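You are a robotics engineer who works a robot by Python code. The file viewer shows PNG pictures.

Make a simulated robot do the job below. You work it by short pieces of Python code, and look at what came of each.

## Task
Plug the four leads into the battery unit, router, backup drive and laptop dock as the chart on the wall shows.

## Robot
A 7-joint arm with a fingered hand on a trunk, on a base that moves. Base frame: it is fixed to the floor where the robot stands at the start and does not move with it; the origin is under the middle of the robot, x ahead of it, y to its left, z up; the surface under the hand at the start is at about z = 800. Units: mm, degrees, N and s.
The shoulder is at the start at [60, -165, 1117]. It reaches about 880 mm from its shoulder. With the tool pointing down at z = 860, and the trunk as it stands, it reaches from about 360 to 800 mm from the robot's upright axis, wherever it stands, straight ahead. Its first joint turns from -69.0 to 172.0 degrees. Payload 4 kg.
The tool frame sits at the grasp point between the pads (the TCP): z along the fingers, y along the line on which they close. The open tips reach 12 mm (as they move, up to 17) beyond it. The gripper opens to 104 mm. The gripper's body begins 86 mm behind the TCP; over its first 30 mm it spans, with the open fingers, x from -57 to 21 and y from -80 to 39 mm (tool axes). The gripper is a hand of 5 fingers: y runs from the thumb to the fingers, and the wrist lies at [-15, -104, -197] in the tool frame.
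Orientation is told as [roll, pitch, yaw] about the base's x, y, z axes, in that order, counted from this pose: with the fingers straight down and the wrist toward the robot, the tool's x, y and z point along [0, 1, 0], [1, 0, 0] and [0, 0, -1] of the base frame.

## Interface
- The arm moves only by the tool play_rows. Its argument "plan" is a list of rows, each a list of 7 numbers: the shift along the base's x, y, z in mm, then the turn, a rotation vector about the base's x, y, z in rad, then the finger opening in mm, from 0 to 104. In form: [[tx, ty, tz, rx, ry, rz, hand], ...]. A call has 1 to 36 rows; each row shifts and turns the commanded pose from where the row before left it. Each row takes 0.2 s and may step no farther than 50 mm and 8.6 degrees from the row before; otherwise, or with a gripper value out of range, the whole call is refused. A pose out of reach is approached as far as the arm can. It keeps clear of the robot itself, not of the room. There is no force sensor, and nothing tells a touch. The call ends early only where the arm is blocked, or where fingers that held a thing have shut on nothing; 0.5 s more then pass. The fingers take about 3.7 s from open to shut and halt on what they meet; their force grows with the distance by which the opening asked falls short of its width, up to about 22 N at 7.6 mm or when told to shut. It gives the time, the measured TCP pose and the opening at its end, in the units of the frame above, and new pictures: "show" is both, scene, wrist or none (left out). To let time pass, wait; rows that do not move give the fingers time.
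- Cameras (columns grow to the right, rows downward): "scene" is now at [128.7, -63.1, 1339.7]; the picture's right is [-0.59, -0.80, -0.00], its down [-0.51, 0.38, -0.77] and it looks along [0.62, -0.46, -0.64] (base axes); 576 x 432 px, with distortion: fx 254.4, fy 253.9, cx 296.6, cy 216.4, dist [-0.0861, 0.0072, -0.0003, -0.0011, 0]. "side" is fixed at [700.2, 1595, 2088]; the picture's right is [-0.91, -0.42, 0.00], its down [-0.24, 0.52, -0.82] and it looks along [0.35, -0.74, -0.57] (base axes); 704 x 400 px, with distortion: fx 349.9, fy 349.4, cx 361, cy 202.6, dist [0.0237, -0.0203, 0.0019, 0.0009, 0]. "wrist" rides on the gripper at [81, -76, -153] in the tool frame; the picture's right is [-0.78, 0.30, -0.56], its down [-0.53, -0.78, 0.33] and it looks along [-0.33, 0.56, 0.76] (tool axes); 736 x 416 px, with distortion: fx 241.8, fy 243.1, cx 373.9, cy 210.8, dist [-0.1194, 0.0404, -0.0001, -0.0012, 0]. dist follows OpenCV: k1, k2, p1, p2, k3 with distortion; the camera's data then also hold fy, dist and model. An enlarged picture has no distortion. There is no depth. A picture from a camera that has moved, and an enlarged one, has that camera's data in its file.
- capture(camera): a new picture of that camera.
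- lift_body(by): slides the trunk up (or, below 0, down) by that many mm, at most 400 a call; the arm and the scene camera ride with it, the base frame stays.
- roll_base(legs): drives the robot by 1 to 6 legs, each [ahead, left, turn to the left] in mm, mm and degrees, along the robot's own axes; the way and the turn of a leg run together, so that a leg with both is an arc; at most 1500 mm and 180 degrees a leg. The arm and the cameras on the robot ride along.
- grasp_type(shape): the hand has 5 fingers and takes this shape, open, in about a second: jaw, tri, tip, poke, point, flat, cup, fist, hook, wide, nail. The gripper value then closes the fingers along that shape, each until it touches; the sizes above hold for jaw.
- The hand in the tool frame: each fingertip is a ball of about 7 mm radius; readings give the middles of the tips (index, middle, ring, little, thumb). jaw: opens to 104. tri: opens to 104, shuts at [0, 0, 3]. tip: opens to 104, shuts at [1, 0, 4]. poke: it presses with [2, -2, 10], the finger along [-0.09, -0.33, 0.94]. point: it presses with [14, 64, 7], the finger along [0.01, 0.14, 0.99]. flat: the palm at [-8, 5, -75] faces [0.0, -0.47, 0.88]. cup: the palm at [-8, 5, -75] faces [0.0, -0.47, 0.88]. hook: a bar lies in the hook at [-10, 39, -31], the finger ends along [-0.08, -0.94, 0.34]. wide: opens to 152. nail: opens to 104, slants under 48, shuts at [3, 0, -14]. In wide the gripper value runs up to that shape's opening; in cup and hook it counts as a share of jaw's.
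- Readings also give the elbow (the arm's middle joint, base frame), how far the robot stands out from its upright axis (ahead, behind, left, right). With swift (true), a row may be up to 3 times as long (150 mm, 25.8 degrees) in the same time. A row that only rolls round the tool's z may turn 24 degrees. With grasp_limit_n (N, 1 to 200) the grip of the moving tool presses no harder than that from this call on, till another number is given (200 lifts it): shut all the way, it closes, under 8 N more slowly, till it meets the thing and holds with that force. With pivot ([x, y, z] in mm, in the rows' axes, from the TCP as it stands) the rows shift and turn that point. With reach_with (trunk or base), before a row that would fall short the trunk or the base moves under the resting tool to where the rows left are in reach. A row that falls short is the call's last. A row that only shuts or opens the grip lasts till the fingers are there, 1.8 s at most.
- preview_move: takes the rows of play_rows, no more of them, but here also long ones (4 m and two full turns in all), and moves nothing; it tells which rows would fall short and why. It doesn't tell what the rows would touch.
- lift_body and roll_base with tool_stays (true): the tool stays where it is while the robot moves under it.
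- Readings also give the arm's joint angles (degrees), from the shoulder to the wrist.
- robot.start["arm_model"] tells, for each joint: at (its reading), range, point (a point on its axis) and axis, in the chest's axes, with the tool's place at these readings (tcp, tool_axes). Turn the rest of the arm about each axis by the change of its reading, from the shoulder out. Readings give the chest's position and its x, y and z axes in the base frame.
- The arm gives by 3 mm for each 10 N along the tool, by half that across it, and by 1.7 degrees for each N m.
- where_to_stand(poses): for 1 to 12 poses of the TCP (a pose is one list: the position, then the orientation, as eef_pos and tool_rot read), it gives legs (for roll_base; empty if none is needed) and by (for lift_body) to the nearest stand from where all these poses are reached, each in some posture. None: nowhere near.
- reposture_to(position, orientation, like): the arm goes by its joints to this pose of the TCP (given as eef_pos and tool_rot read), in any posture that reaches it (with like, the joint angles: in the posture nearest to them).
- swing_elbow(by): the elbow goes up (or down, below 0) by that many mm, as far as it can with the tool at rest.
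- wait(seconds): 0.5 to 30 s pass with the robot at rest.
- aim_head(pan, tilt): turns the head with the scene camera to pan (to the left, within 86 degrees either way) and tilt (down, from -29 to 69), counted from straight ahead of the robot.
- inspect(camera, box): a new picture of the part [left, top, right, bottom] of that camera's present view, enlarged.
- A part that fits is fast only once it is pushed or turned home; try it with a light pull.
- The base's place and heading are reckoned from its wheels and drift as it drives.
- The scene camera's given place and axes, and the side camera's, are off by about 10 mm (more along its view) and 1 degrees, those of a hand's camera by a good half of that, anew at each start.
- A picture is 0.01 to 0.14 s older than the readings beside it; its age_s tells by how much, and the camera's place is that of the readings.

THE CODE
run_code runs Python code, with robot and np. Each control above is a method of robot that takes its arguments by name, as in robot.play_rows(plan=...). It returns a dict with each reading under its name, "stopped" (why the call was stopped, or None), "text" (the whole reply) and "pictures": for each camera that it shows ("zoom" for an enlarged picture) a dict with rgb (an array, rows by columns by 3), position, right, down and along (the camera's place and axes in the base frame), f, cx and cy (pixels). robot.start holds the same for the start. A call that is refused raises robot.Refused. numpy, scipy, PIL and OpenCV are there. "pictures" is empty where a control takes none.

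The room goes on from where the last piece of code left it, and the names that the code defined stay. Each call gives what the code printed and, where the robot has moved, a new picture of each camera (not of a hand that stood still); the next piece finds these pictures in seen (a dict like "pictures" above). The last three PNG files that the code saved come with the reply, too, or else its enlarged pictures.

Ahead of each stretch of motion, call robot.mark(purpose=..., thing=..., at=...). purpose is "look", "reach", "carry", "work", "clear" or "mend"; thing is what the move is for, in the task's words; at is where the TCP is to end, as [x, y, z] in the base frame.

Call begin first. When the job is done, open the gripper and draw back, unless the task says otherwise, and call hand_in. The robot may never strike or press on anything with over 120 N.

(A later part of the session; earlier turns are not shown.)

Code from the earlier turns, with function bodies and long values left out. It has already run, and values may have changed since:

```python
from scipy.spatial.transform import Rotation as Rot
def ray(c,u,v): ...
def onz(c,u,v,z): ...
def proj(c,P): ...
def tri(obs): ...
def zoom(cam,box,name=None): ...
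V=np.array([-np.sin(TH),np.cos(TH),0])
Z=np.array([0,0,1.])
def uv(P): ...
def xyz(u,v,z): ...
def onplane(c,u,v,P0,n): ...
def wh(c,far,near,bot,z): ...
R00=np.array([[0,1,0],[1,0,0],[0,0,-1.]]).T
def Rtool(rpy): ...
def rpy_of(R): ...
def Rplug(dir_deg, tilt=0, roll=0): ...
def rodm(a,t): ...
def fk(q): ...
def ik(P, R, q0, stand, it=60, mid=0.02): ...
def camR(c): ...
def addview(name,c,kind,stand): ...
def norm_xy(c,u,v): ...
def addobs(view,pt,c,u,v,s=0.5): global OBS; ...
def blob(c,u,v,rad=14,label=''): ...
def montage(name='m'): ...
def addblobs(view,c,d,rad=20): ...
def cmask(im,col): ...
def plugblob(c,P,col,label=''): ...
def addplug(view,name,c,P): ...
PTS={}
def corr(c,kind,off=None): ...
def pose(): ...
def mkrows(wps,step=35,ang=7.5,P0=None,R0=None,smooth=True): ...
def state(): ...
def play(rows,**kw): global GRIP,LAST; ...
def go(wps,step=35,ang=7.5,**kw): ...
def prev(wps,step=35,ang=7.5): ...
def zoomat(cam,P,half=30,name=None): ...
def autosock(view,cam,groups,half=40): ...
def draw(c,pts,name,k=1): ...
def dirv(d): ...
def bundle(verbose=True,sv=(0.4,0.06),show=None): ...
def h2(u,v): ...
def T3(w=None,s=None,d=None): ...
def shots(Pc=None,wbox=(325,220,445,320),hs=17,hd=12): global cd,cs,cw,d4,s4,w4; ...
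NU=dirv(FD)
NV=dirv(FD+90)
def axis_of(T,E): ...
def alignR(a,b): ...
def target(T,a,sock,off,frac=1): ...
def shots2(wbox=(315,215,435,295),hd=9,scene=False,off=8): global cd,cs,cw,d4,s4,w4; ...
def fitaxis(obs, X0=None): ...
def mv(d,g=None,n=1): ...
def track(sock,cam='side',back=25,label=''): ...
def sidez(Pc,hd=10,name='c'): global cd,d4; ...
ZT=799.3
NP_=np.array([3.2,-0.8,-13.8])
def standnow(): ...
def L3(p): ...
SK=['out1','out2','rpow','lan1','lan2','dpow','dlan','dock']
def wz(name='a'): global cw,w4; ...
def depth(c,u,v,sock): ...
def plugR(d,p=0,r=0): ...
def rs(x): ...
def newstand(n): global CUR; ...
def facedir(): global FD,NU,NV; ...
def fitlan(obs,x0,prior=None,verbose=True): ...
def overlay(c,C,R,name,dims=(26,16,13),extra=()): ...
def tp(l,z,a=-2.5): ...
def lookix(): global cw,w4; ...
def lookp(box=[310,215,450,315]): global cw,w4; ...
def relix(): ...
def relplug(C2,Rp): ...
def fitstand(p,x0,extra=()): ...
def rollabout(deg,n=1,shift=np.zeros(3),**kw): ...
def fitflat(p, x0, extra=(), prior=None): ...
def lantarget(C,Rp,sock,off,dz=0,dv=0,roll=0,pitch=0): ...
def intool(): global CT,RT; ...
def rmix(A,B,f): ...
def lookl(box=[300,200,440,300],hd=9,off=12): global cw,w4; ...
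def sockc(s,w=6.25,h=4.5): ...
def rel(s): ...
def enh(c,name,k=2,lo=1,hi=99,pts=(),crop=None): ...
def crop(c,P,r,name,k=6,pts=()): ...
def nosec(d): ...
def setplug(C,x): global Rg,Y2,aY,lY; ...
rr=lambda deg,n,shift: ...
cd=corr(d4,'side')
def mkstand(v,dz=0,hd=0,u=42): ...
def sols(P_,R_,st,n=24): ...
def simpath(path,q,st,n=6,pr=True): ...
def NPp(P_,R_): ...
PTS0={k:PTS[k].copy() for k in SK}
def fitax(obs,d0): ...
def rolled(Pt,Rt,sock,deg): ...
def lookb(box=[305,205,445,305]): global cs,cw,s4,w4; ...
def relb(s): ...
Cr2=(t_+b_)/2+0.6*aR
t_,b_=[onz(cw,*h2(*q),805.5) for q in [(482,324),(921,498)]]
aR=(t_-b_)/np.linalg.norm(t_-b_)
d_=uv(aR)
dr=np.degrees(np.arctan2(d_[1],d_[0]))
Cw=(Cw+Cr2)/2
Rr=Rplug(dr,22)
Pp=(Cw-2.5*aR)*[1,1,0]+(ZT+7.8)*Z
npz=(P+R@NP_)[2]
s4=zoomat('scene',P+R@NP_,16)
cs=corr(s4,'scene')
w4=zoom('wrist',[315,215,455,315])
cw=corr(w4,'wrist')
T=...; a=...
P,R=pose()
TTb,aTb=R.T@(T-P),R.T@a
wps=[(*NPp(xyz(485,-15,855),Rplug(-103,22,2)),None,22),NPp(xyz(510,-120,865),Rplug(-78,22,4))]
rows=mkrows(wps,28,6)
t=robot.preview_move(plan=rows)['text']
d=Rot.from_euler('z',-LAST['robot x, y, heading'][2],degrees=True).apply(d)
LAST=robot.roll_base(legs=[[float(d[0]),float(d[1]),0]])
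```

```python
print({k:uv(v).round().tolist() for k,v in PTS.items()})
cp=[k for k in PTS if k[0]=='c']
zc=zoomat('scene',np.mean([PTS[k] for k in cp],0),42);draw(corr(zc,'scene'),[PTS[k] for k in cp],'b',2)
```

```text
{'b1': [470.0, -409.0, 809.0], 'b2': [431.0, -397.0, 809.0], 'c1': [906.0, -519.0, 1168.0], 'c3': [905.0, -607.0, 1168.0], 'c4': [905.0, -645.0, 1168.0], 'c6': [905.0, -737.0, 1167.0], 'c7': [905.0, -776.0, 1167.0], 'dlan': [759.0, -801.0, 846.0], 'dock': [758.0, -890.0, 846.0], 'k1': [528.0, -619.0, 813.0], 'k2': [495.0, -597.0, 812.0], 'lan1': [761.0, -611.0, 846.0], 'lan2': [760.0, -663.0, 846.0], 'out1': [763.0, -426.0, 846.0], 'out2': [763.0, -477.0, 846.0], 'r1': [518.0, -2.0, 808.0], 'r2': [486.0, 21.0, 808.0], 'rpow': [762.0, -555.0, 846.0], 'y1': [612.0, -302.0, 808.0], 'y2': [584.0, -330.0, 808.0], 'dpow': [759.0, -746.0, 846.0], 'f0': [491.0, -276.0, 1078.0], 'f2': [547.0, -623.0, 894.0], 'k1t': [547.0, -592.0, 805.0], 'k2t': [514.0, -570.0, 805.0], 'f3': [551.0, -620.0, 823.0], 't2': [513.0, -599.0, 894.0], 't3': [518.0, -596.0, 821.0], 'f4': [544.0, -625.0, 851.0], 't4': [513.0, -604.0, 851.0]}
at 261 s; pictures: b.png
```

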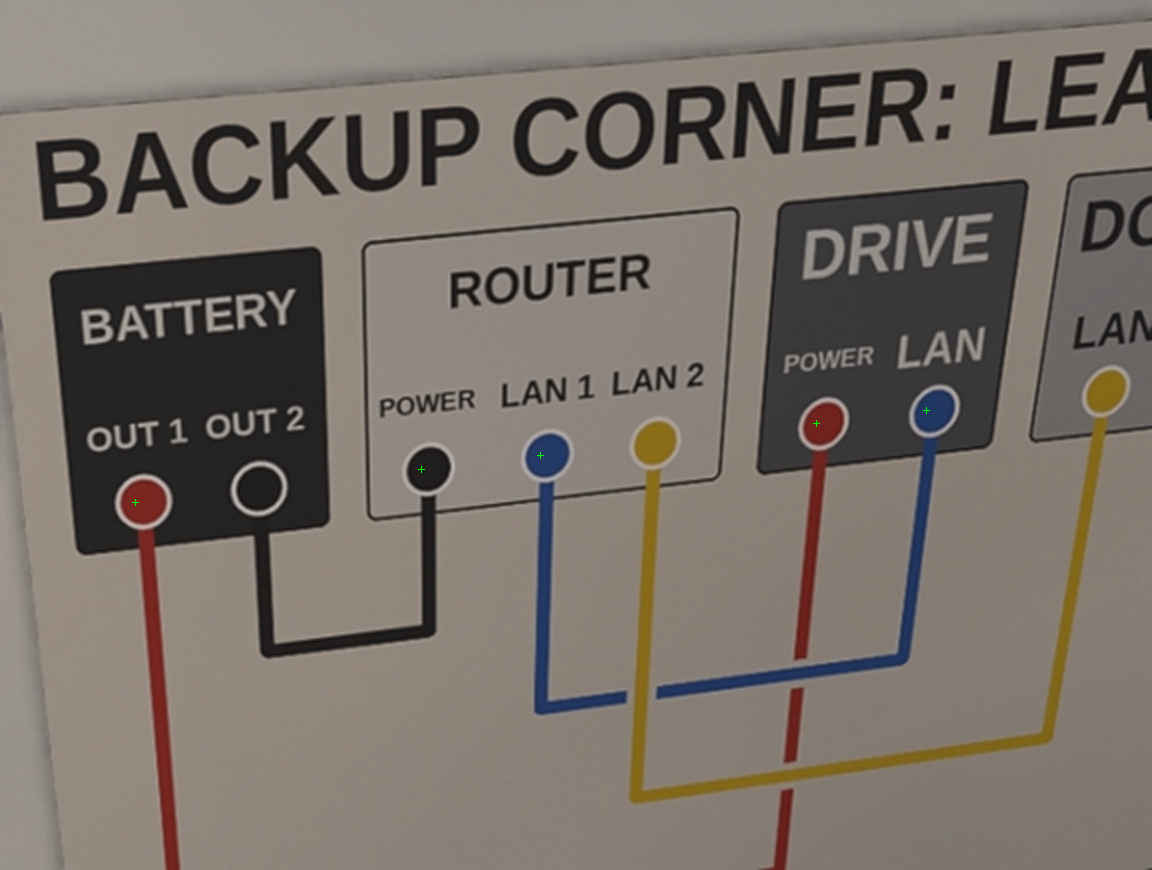

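```python
for k in SK:PTS[k]=PTS0[k].copy()
newstand(5);addview('S5n',zc,'scene',5) if False else addview('S5n',seen['scene'],'scene',5)
for k,q in (('c1',(144,502)),('c3',(429,469)),('c4',(548,455)),('c6',(824,423)),('c7',(935,410))):addobs('S5n',k,zc,*h2(*q),s=0.7)
bundle(False,show=['dpow']);facedir();cw=corr(w4,'wrist');cs=corr(s4,'scene')
T,a=fitax([(cw,0,465,302,3),(cw,9,573,345,3),(cw,45.2,983,511,3),(cs,0,853,449,4),(cs,9,773,494,4)],-76)
P,R=pose();a=(a+R@aTb)/np.linalg.norm(a+R@aTb)
Pt,Rt=rolled(*target(T,a,'dpow',16),'dpow',-7)
print(uv(Pt),Rot.from_matrix(Rt@R00.T).as_euler('xyz',degrees=True))
```

```text
wrist [-0.97 -4.3  15.22  0.17 -0.83 -0.3 ] [0.5  0.61 0.89 0.07 0.06 0.09]
scene [10.47  4.32  6.04 -0.43  0.39  0.33] [1.09 1.29 1.21 0.09 0.09 0.08]
side [-2.22 -1.51 22.89  0.35 -0.15 -0.04] [4.84 3.88 4.64 0.11 0.13 0.13]
stands [[0.8929016553485167, 0.74523050000117, -0.41915264093202037], [1.7735097174031498, 1.5555567159611827, -0.28733971631146726], [1.8953151052463415, 1.7501805976481717, -0.21744365930607817], [1.6427508927628196, 2.7284901202790808, -0.059661203243240854], [0.16380698140539302, 0.2795291320583429, -0.0395522904994052]] rms 0.61 []
dpow [ 759.1 -746.1  845.8] [0.9 0.9 0.9] 
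FD -0.72
tip [ 516.  -425.5  863.3] dir,pitch [-76.9   3.1] sd [0.2 0.1 0.5 0.5 1.3] res [ 5.1  3.   3.   2.2 -0.  -0.   7.6 -1.7  7.5 -1.8] in tool [23.9 -2.5 -3.6] [0.946, -0.028, 0.323]
[ 721.8 -748.5  834.4] [  20.2   -4.7 -112.9]
at 261 s; pictures: none, as the robot has not moved
```

```python
import inspect as _i
print(uv(Pt),T,a)
print(state())
```

```text
[ 721.8 -748.5  834.4] [ 332.3 -580.4  863.3] [-0.1 -1.   0. ]
t 260.6 stopped None uvz [ 510.1 -405.4  850.9] rot [21.9, 3.9, 171.0] gap 5.4 tips [3.9, 7.9, -12.8] [3.4, -13.6, -15.4] q [71.9, 32.3, -102.4, 81.2, -82.7, 99.6, 67.4] elbow [ 480.3 -569.5 1169.9] base [-94.0, -370.1, -0.7] chest [-93.0, -377.5, 1265.5]
None
at 261 s; pictures: none, as the robot has not moved
```

```python
wps=[NPp(xyz(540,-520,885),Rplug(-50,21,3)), NPp(xyz(600,-660,890),Rplug(-18,21,-3)), (Pt-50*NU+28*Z+10*NV,Rt), (Pt-15*NU+4*Z,Rt,None,20), (Pt,Rt,None,10)]
rows=mkrows(wps,32,6.5);print(len(rows))
r=robot.preview_move(plan=rows);print(r['text'])
```

```text
19
every row is in reach
fingertips at the last pose, as now bent (base frame): [[408.0, -961.0, 848.0], [388.0, -938.0, 885.0], [372.0, -929.0, 886.0], [361.0, -923.0, 886.0], [414.0, -941.0, 848.0]]
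at 261 s; pictures: scene, wrist, side
```

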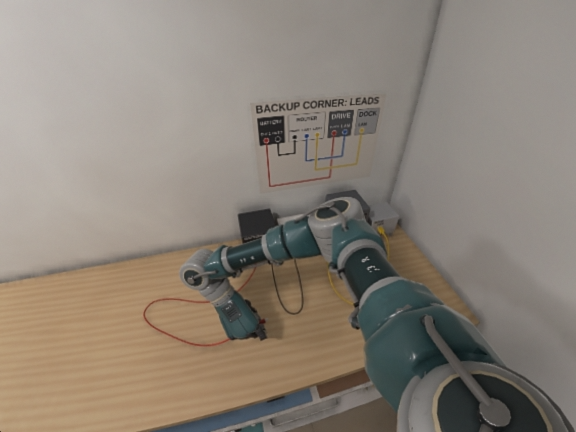

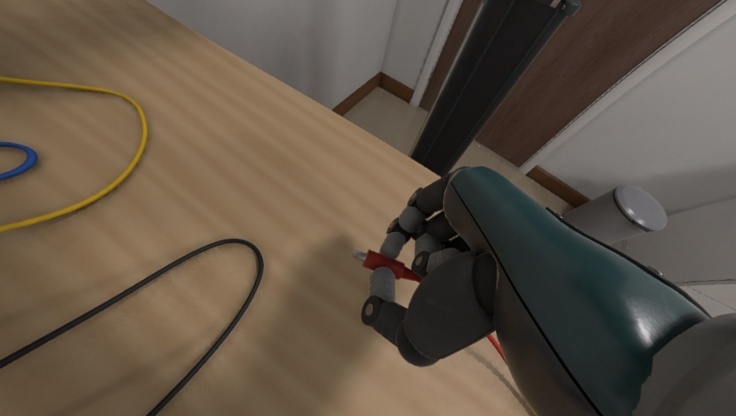

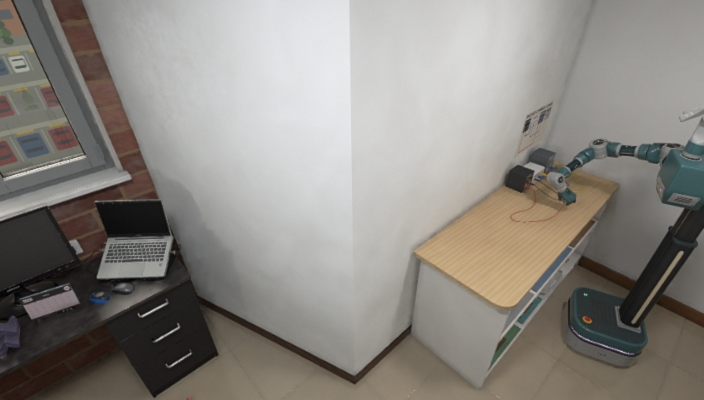

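```python
robot.mark(purpose="carry",thing="red lead's plug to the backup drive's POWER socket",at=[float(x) for x in Pt])
go(wps,32,6.5);lookb()
```

```text
t 265.2 stopped None uvz [ 722.  -748.9  833.1] rot [20.2, -4.4, -112.8] gap 5.3 tips [3.8, 8.0, -14.0] [3.5, -13.2, -15.4] q [80.0, 60.3, -124.8, 71.3, -129.8, 66.3, -23.7] elbow [ 422.4 -722.2 1224.4] base [-93.8, -370.4, -0.7] chest [-91.9, -376.6, 1266.4]
 err [ 0.28 -0.39 -1.33] [ 0.26 -0.03  0.1 ]
at 265 s; pictures: scene, wrist, side, a.png, b.png, c.png
```

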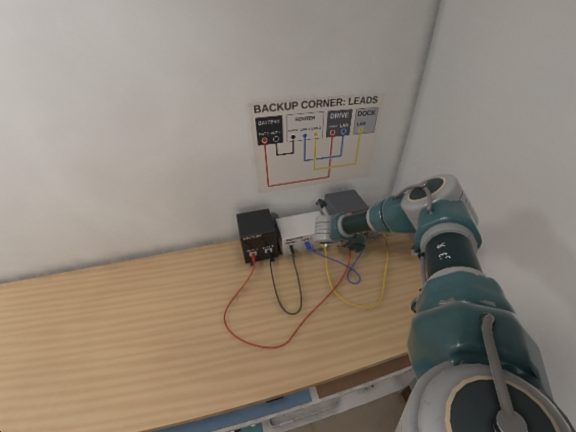

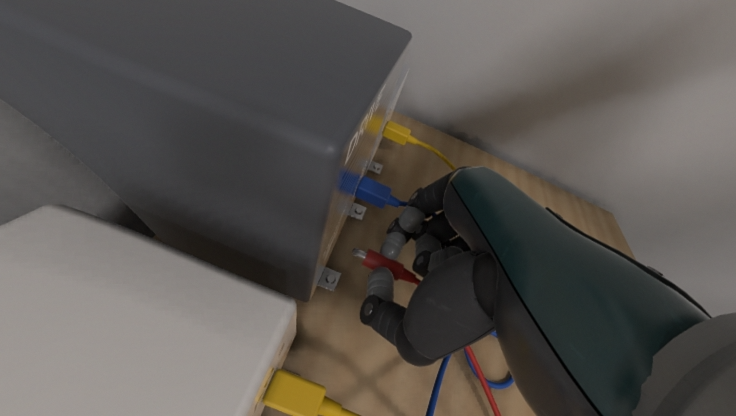

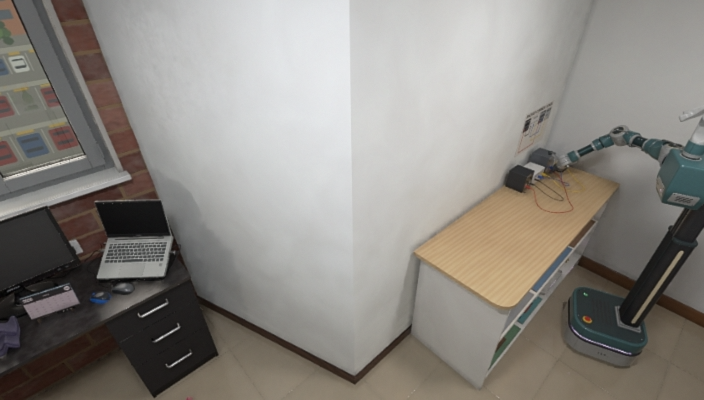

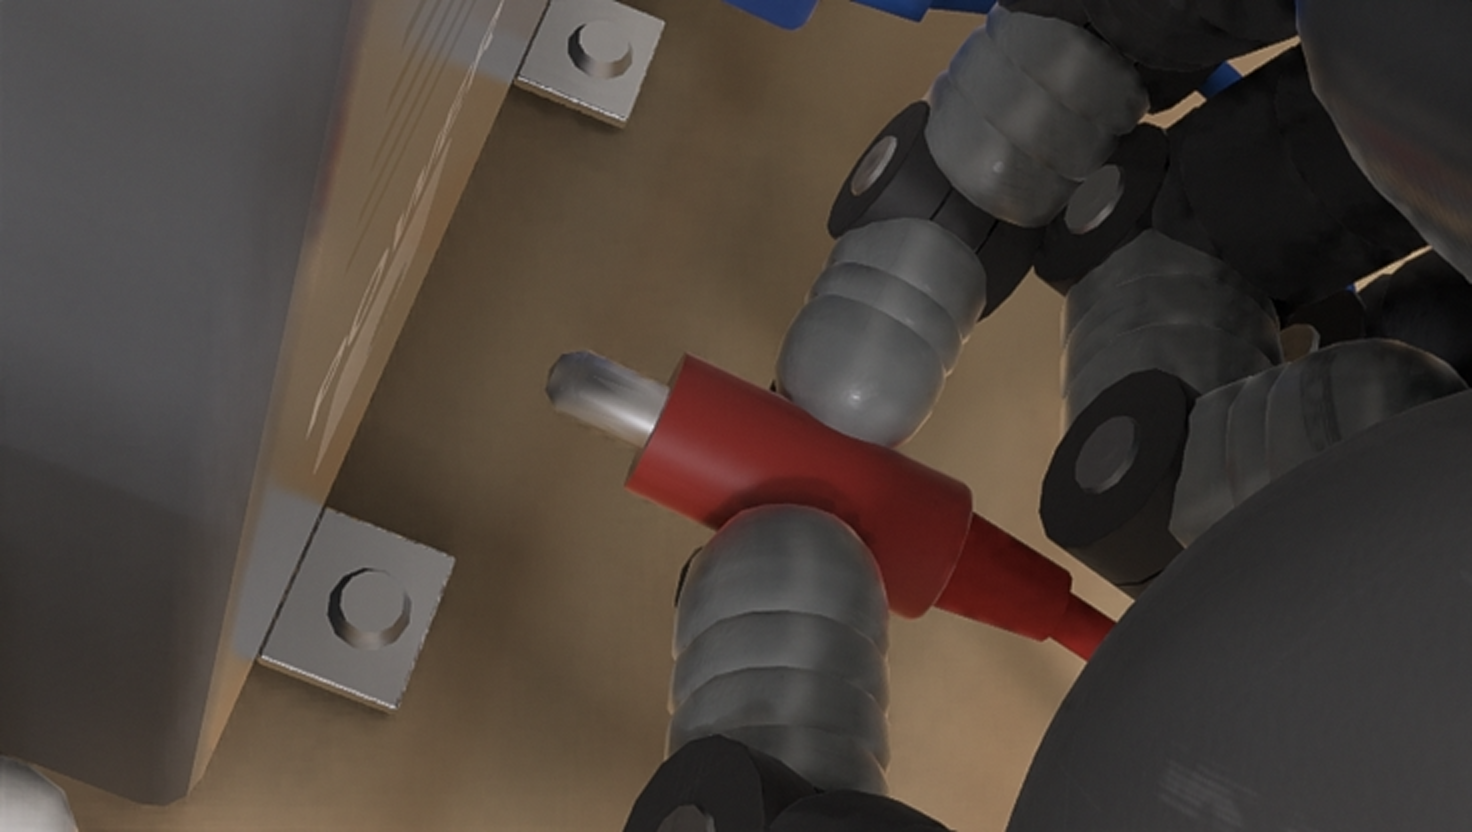

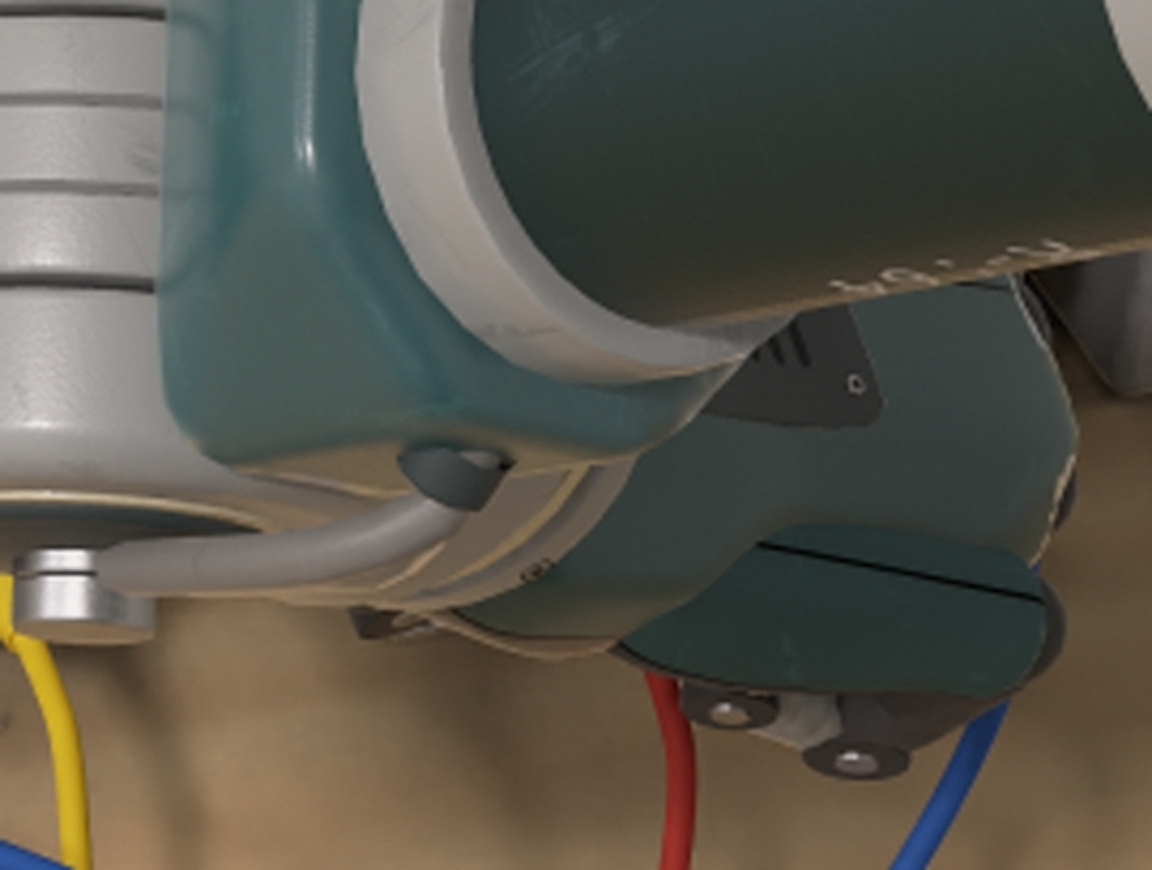

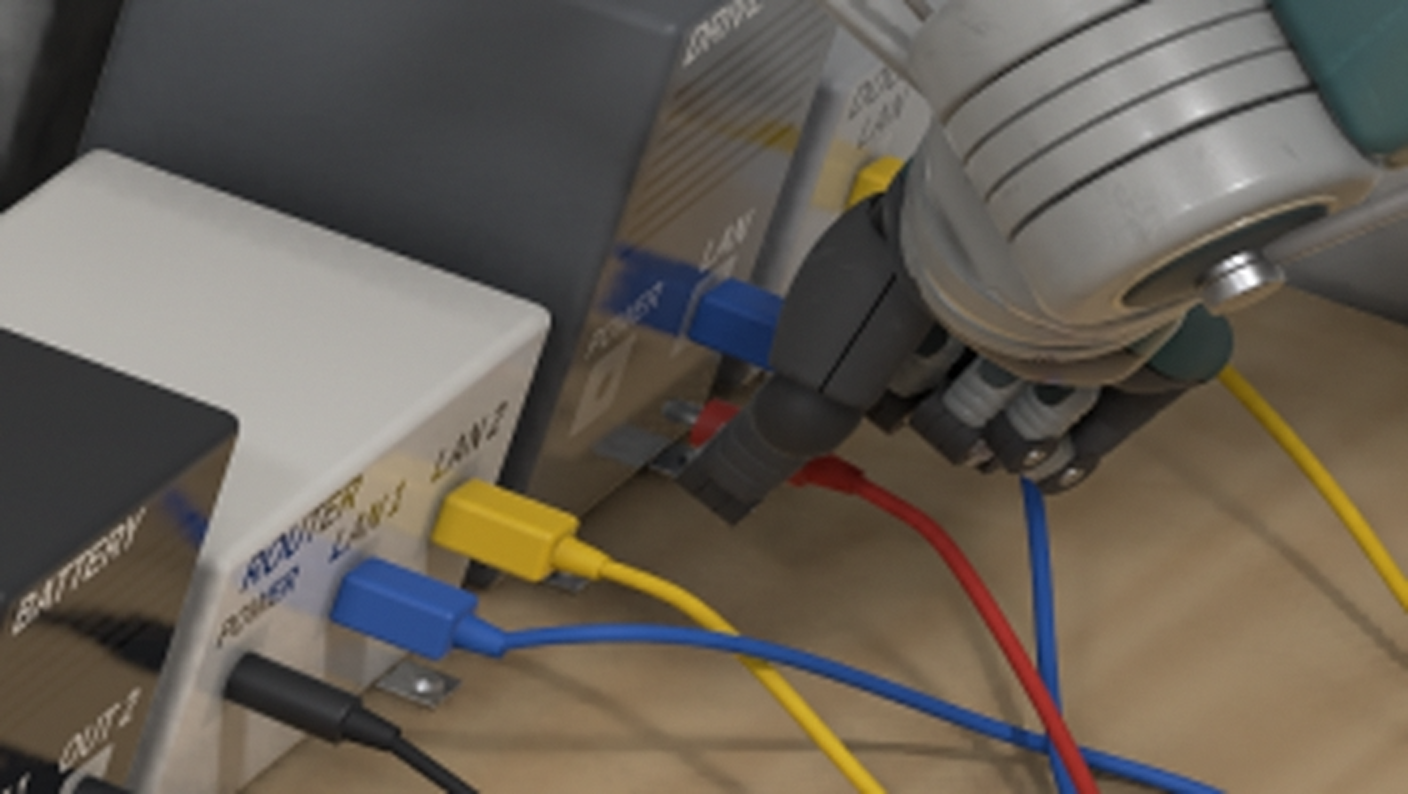

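```python
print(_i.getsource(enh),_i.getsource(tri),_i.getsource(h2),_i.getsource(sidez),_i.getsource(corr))
print({k:uv(v) for k,v in PTS.items()});print({k:uv(v) for k,v in PTS0.items()})
print('cam',uv(cw['position']),uv(cd['position']))
S=PTS['dpow']
print(2*proj(cw,S),2*proj(cd,S))
crop(cw,S,70,'a',6,[S]);crop(cd,S-22*NU,60,'c',8,[S])
```

```text
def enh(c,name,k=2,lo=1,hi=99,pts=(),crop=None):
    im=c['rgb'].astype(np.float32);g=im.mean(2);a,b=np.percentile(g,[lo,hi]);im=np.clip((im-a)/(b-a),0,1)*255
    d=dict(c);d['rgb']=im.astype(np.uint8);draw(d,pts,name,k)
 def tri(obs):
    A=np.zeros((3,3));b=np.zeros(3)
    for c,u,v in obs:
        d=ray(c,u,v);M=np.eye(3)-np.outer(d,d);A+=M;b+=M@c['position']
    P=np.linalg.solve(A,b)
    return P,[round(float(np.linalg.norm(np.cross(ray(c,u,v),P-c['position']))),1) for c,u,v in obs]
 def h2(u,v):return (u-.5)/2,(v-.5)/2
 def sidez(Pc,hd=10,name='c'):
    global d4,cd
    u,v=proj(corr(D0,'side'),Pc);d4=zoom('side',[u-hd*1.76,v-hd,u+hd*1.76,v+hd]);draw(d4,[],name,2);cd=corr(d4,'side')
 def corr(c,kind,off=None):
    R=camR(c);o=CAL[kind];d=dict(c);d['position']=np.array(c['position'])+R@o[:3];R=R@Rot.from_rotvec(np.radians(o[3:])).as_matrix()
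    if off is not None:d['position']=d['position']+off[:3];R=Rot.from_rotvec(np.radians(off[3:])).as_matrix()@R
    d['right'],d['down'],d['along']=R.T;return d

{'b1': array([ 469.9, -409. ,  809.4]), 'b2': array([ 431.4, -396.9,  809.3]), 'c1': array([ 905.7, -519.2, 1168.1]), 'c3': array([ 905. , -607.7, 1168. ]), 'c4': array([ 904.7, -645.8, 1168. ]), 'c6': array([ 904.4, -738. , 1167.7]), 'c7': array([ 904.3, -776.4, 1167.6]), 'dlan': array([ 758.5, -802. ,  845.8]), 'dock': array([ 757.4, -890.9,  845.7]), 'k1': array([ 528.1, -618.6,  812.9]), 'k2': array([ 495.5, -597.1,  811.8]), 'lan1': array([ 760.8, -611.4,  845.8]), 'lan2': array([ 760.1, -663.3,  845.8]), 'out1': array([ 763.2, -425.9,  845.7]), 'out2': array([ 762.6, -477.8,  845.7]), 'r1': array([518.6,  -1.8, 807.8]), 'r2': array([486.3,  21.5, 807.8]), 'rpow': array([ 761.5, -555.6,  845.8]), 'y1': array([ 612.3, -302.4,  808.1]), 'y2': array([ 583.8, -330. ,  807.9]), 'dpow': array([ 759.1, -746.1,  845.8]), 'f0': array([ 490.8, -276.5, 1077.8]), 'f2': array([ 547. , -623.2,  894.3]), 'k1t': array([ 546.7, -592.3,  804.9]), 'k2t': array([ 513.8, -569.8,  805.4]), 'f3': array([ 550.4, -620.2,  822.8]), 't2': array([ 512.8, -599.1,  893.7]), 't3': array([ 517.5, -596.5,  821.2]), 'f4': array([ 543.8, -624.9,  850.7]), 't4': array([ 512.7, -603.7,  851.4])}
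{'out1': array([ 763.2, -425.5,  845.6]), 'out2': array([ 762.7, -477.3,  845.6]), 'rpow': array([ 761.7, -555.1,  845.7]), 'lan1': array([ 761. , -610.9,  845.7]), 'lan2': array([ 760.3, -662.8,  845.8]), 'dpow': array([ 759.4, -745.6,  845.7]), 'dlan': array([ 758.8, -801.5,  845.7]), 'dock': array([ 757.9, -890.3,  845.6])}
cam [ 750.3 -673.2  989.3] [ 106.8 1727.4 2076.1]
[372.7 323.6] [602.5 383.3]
at 265 s; pictures: a.png, c.png
```

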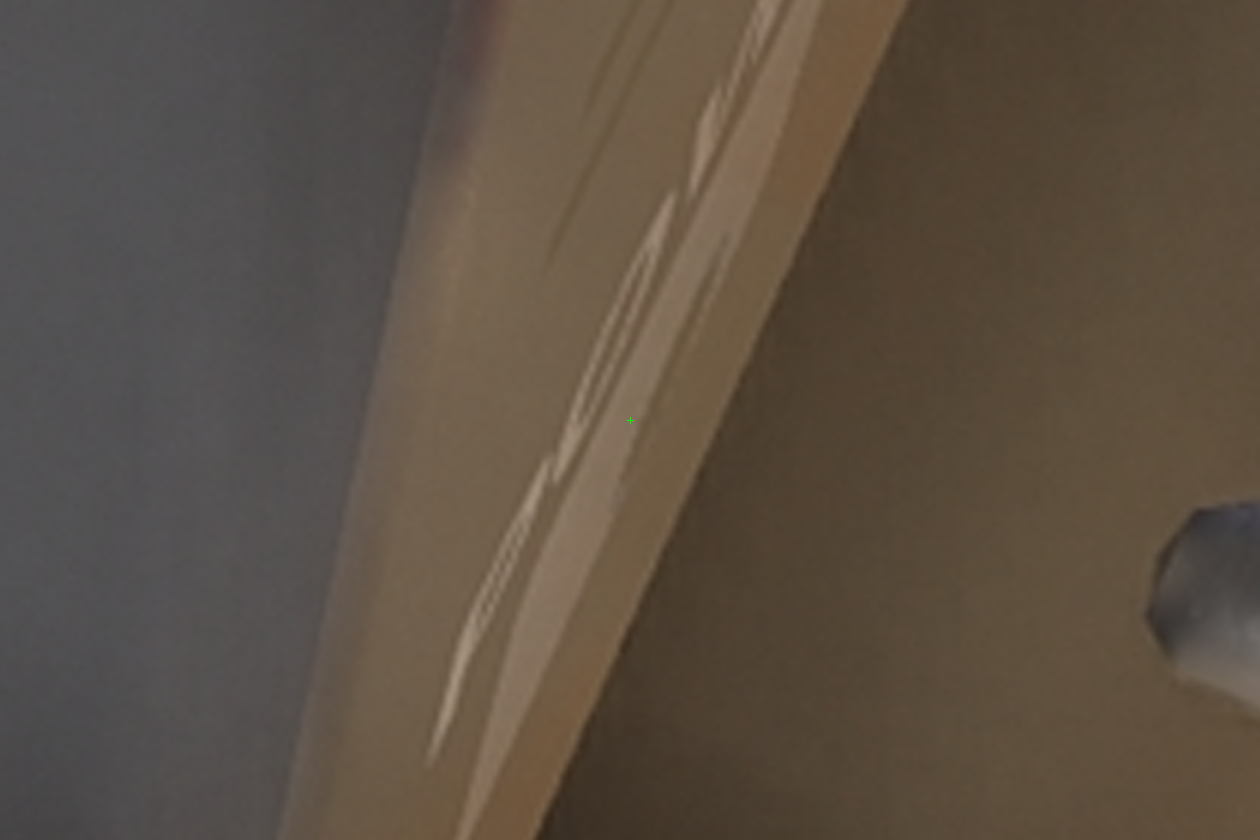

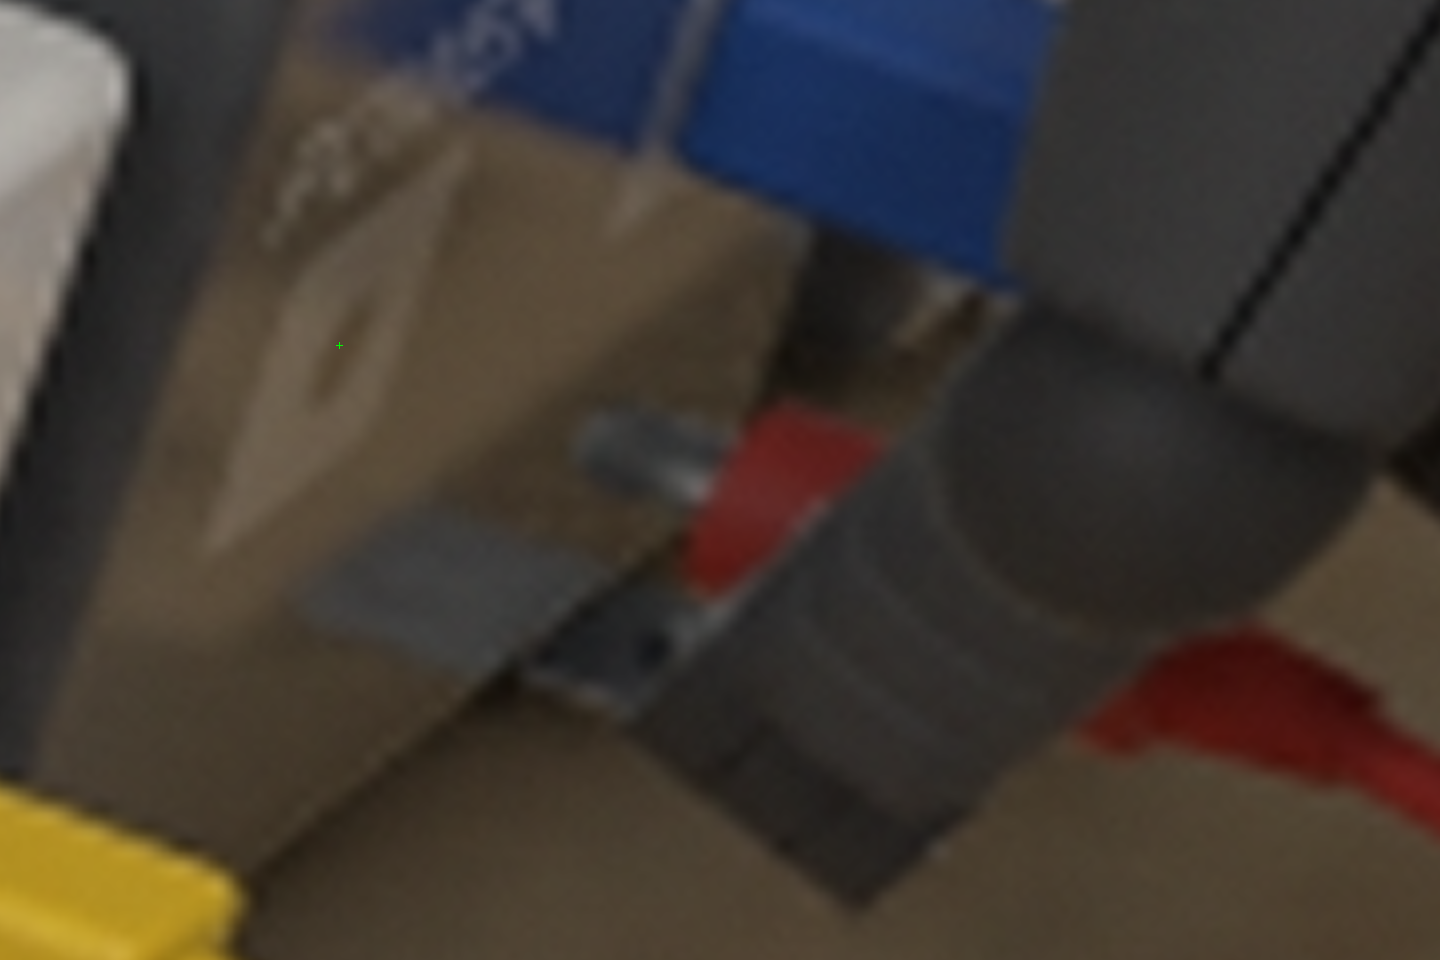

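```python
T,a=fitax([(cw,0,567,380,3),(cw,9,655,419,3),(cw,45.2,1058,610,3),(cd,0,665.8,407.6,2),(cd,45.2,858.3,482.6,2)],0)
S,e=tri([(cw,*h2(388.2,303.4)),(cd,*h2(604,385.3))]);print(uv(S),e)
print('on z', uv(onz(cw,*h2(388.2,303.4),845.8)))
PTS['dpow']=S;relb('dpow')
# check plate corners
c=dict(cw);im=cw['rgb'].astype(np.float32);c['rgb']=np.clip((im-70)*4,0,255).astype(np.uint8)
crop(c,S,100,'a',5,[S+i*NV+j*Z for i,j in [(0,0),(3.5,3.5),(-3.5,-3.5),(3.5,-3.5),(-3.5,3.5),(10,10),(-10,-10),(10,-10),(-10,10)]])
crop(cd,S-22*NU,60,'c',8,[S+i*NV+j*Z for i,j in [(0,0),(10,10),(-10,-10),(10,-10),(-10,10)]]+[T,T-9*a,T-45.2*a])
```

```text
tip [ 743.8 -748.3  844.6] dir,pitch [-4.9 -0. ] sd [0.2 0.4 0.7 0.7 1.1] res [-3.5 -1.5  0.5  1.1 -0.2  0.4  2.8  0.3  2.4  0.3] in tool [24.4 -0.5 -3.4] [0.936, 0.048, 0.349]
[ 759.1 -749.   844.2] [0.4, 0.4]
on z [ 758.6 -748.3  845.8]
tip rel socket: along -15.3 left 0.5 up 0.4
at 265 s; pictures: a.png, c.png
```

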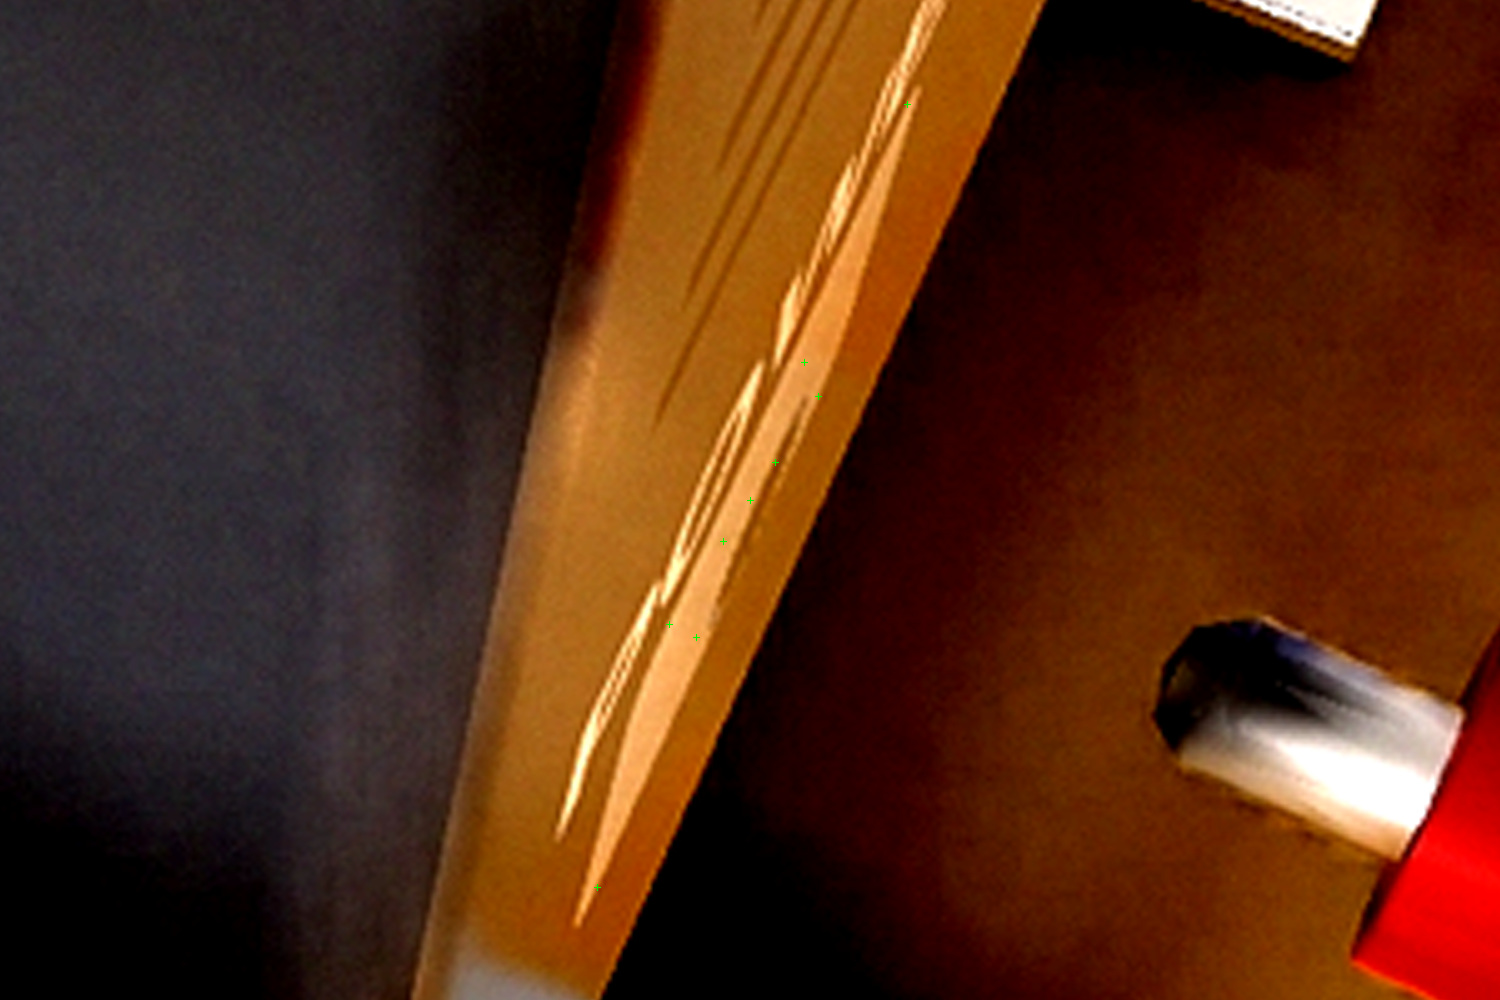

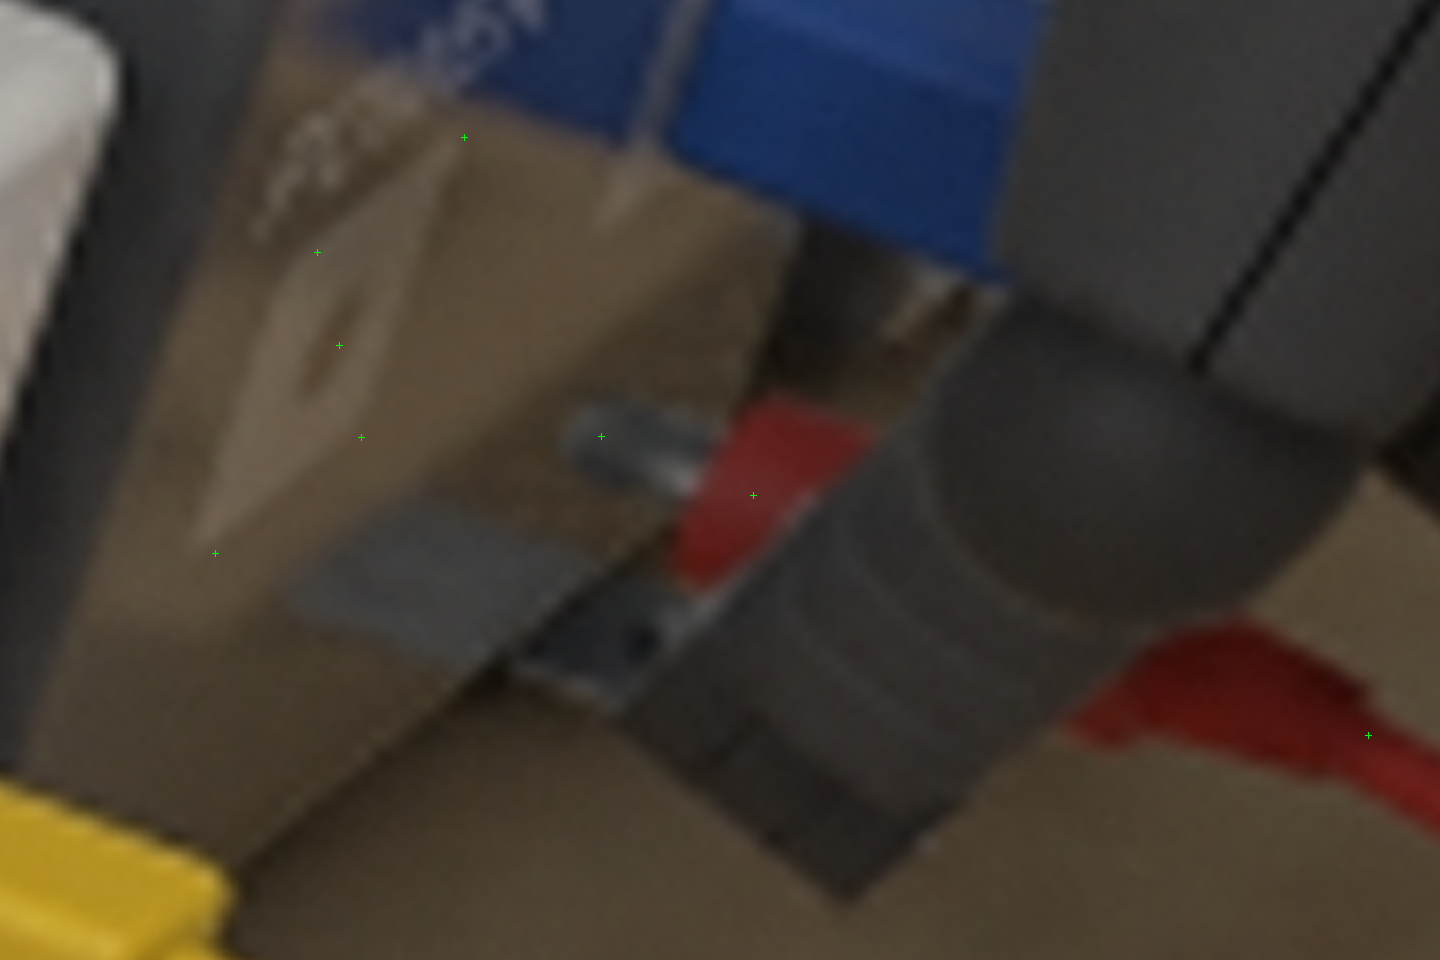

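```python
PTS['dpow']=S+0.3*NV
tg=target(T,a,'dpow',5);print(uv(tg[0]))
robot.mark(purpose="carry",thing="red lead's plug to the backup drive's POWER socket",at=[float(x) for x in tg[0]])
go([tg],6,3.5);lookb()
S=PTS['dpow'];print(2*proj(cw,S),2*proj(cd,S))
c=dict(cw);im=cw['rgb'].astype(np.float32);c['rgb']=np.clip((im-70)*4,0,255).astype(np.uint8)
crop(c,S,100,'b',5,[S+i*NV+j*Z for i,j in [(0,0),(10,10),(-10,-10),(10,-10),(-10,10)]]+[S-5*NU,S-14*NU])
crop(cd,S-22*NU,60,'c',8,[S,S-5*NU,S-14*NU,S-50.2*NU])
```

```text
[ 732.4 -750.9  832.7]
t 266.8 stopped None uvz [ 732.8 -750.   834.8] rot [20.3, -4.6, -108.8] gap 5.3 tips [3.8, 8.0, -14.0] [3.5, -13.2, -15.4] q [80.0, 60.5, -125.1, 70.5, -131.8, 63.1, -26.2] elbow [ 422.2 -725.  1223. ] base [-93.8, -370.4, -0.7] chest [-91.9, -376.6, 1266.4]
 err [0.39 0.88 2.12] [-0.2  -0.08 -0.14]
[502.9 355.4] [665.1 416.3]
at 267 s; pictures: scene, wrist, side, a.png, b.png, c.png
```

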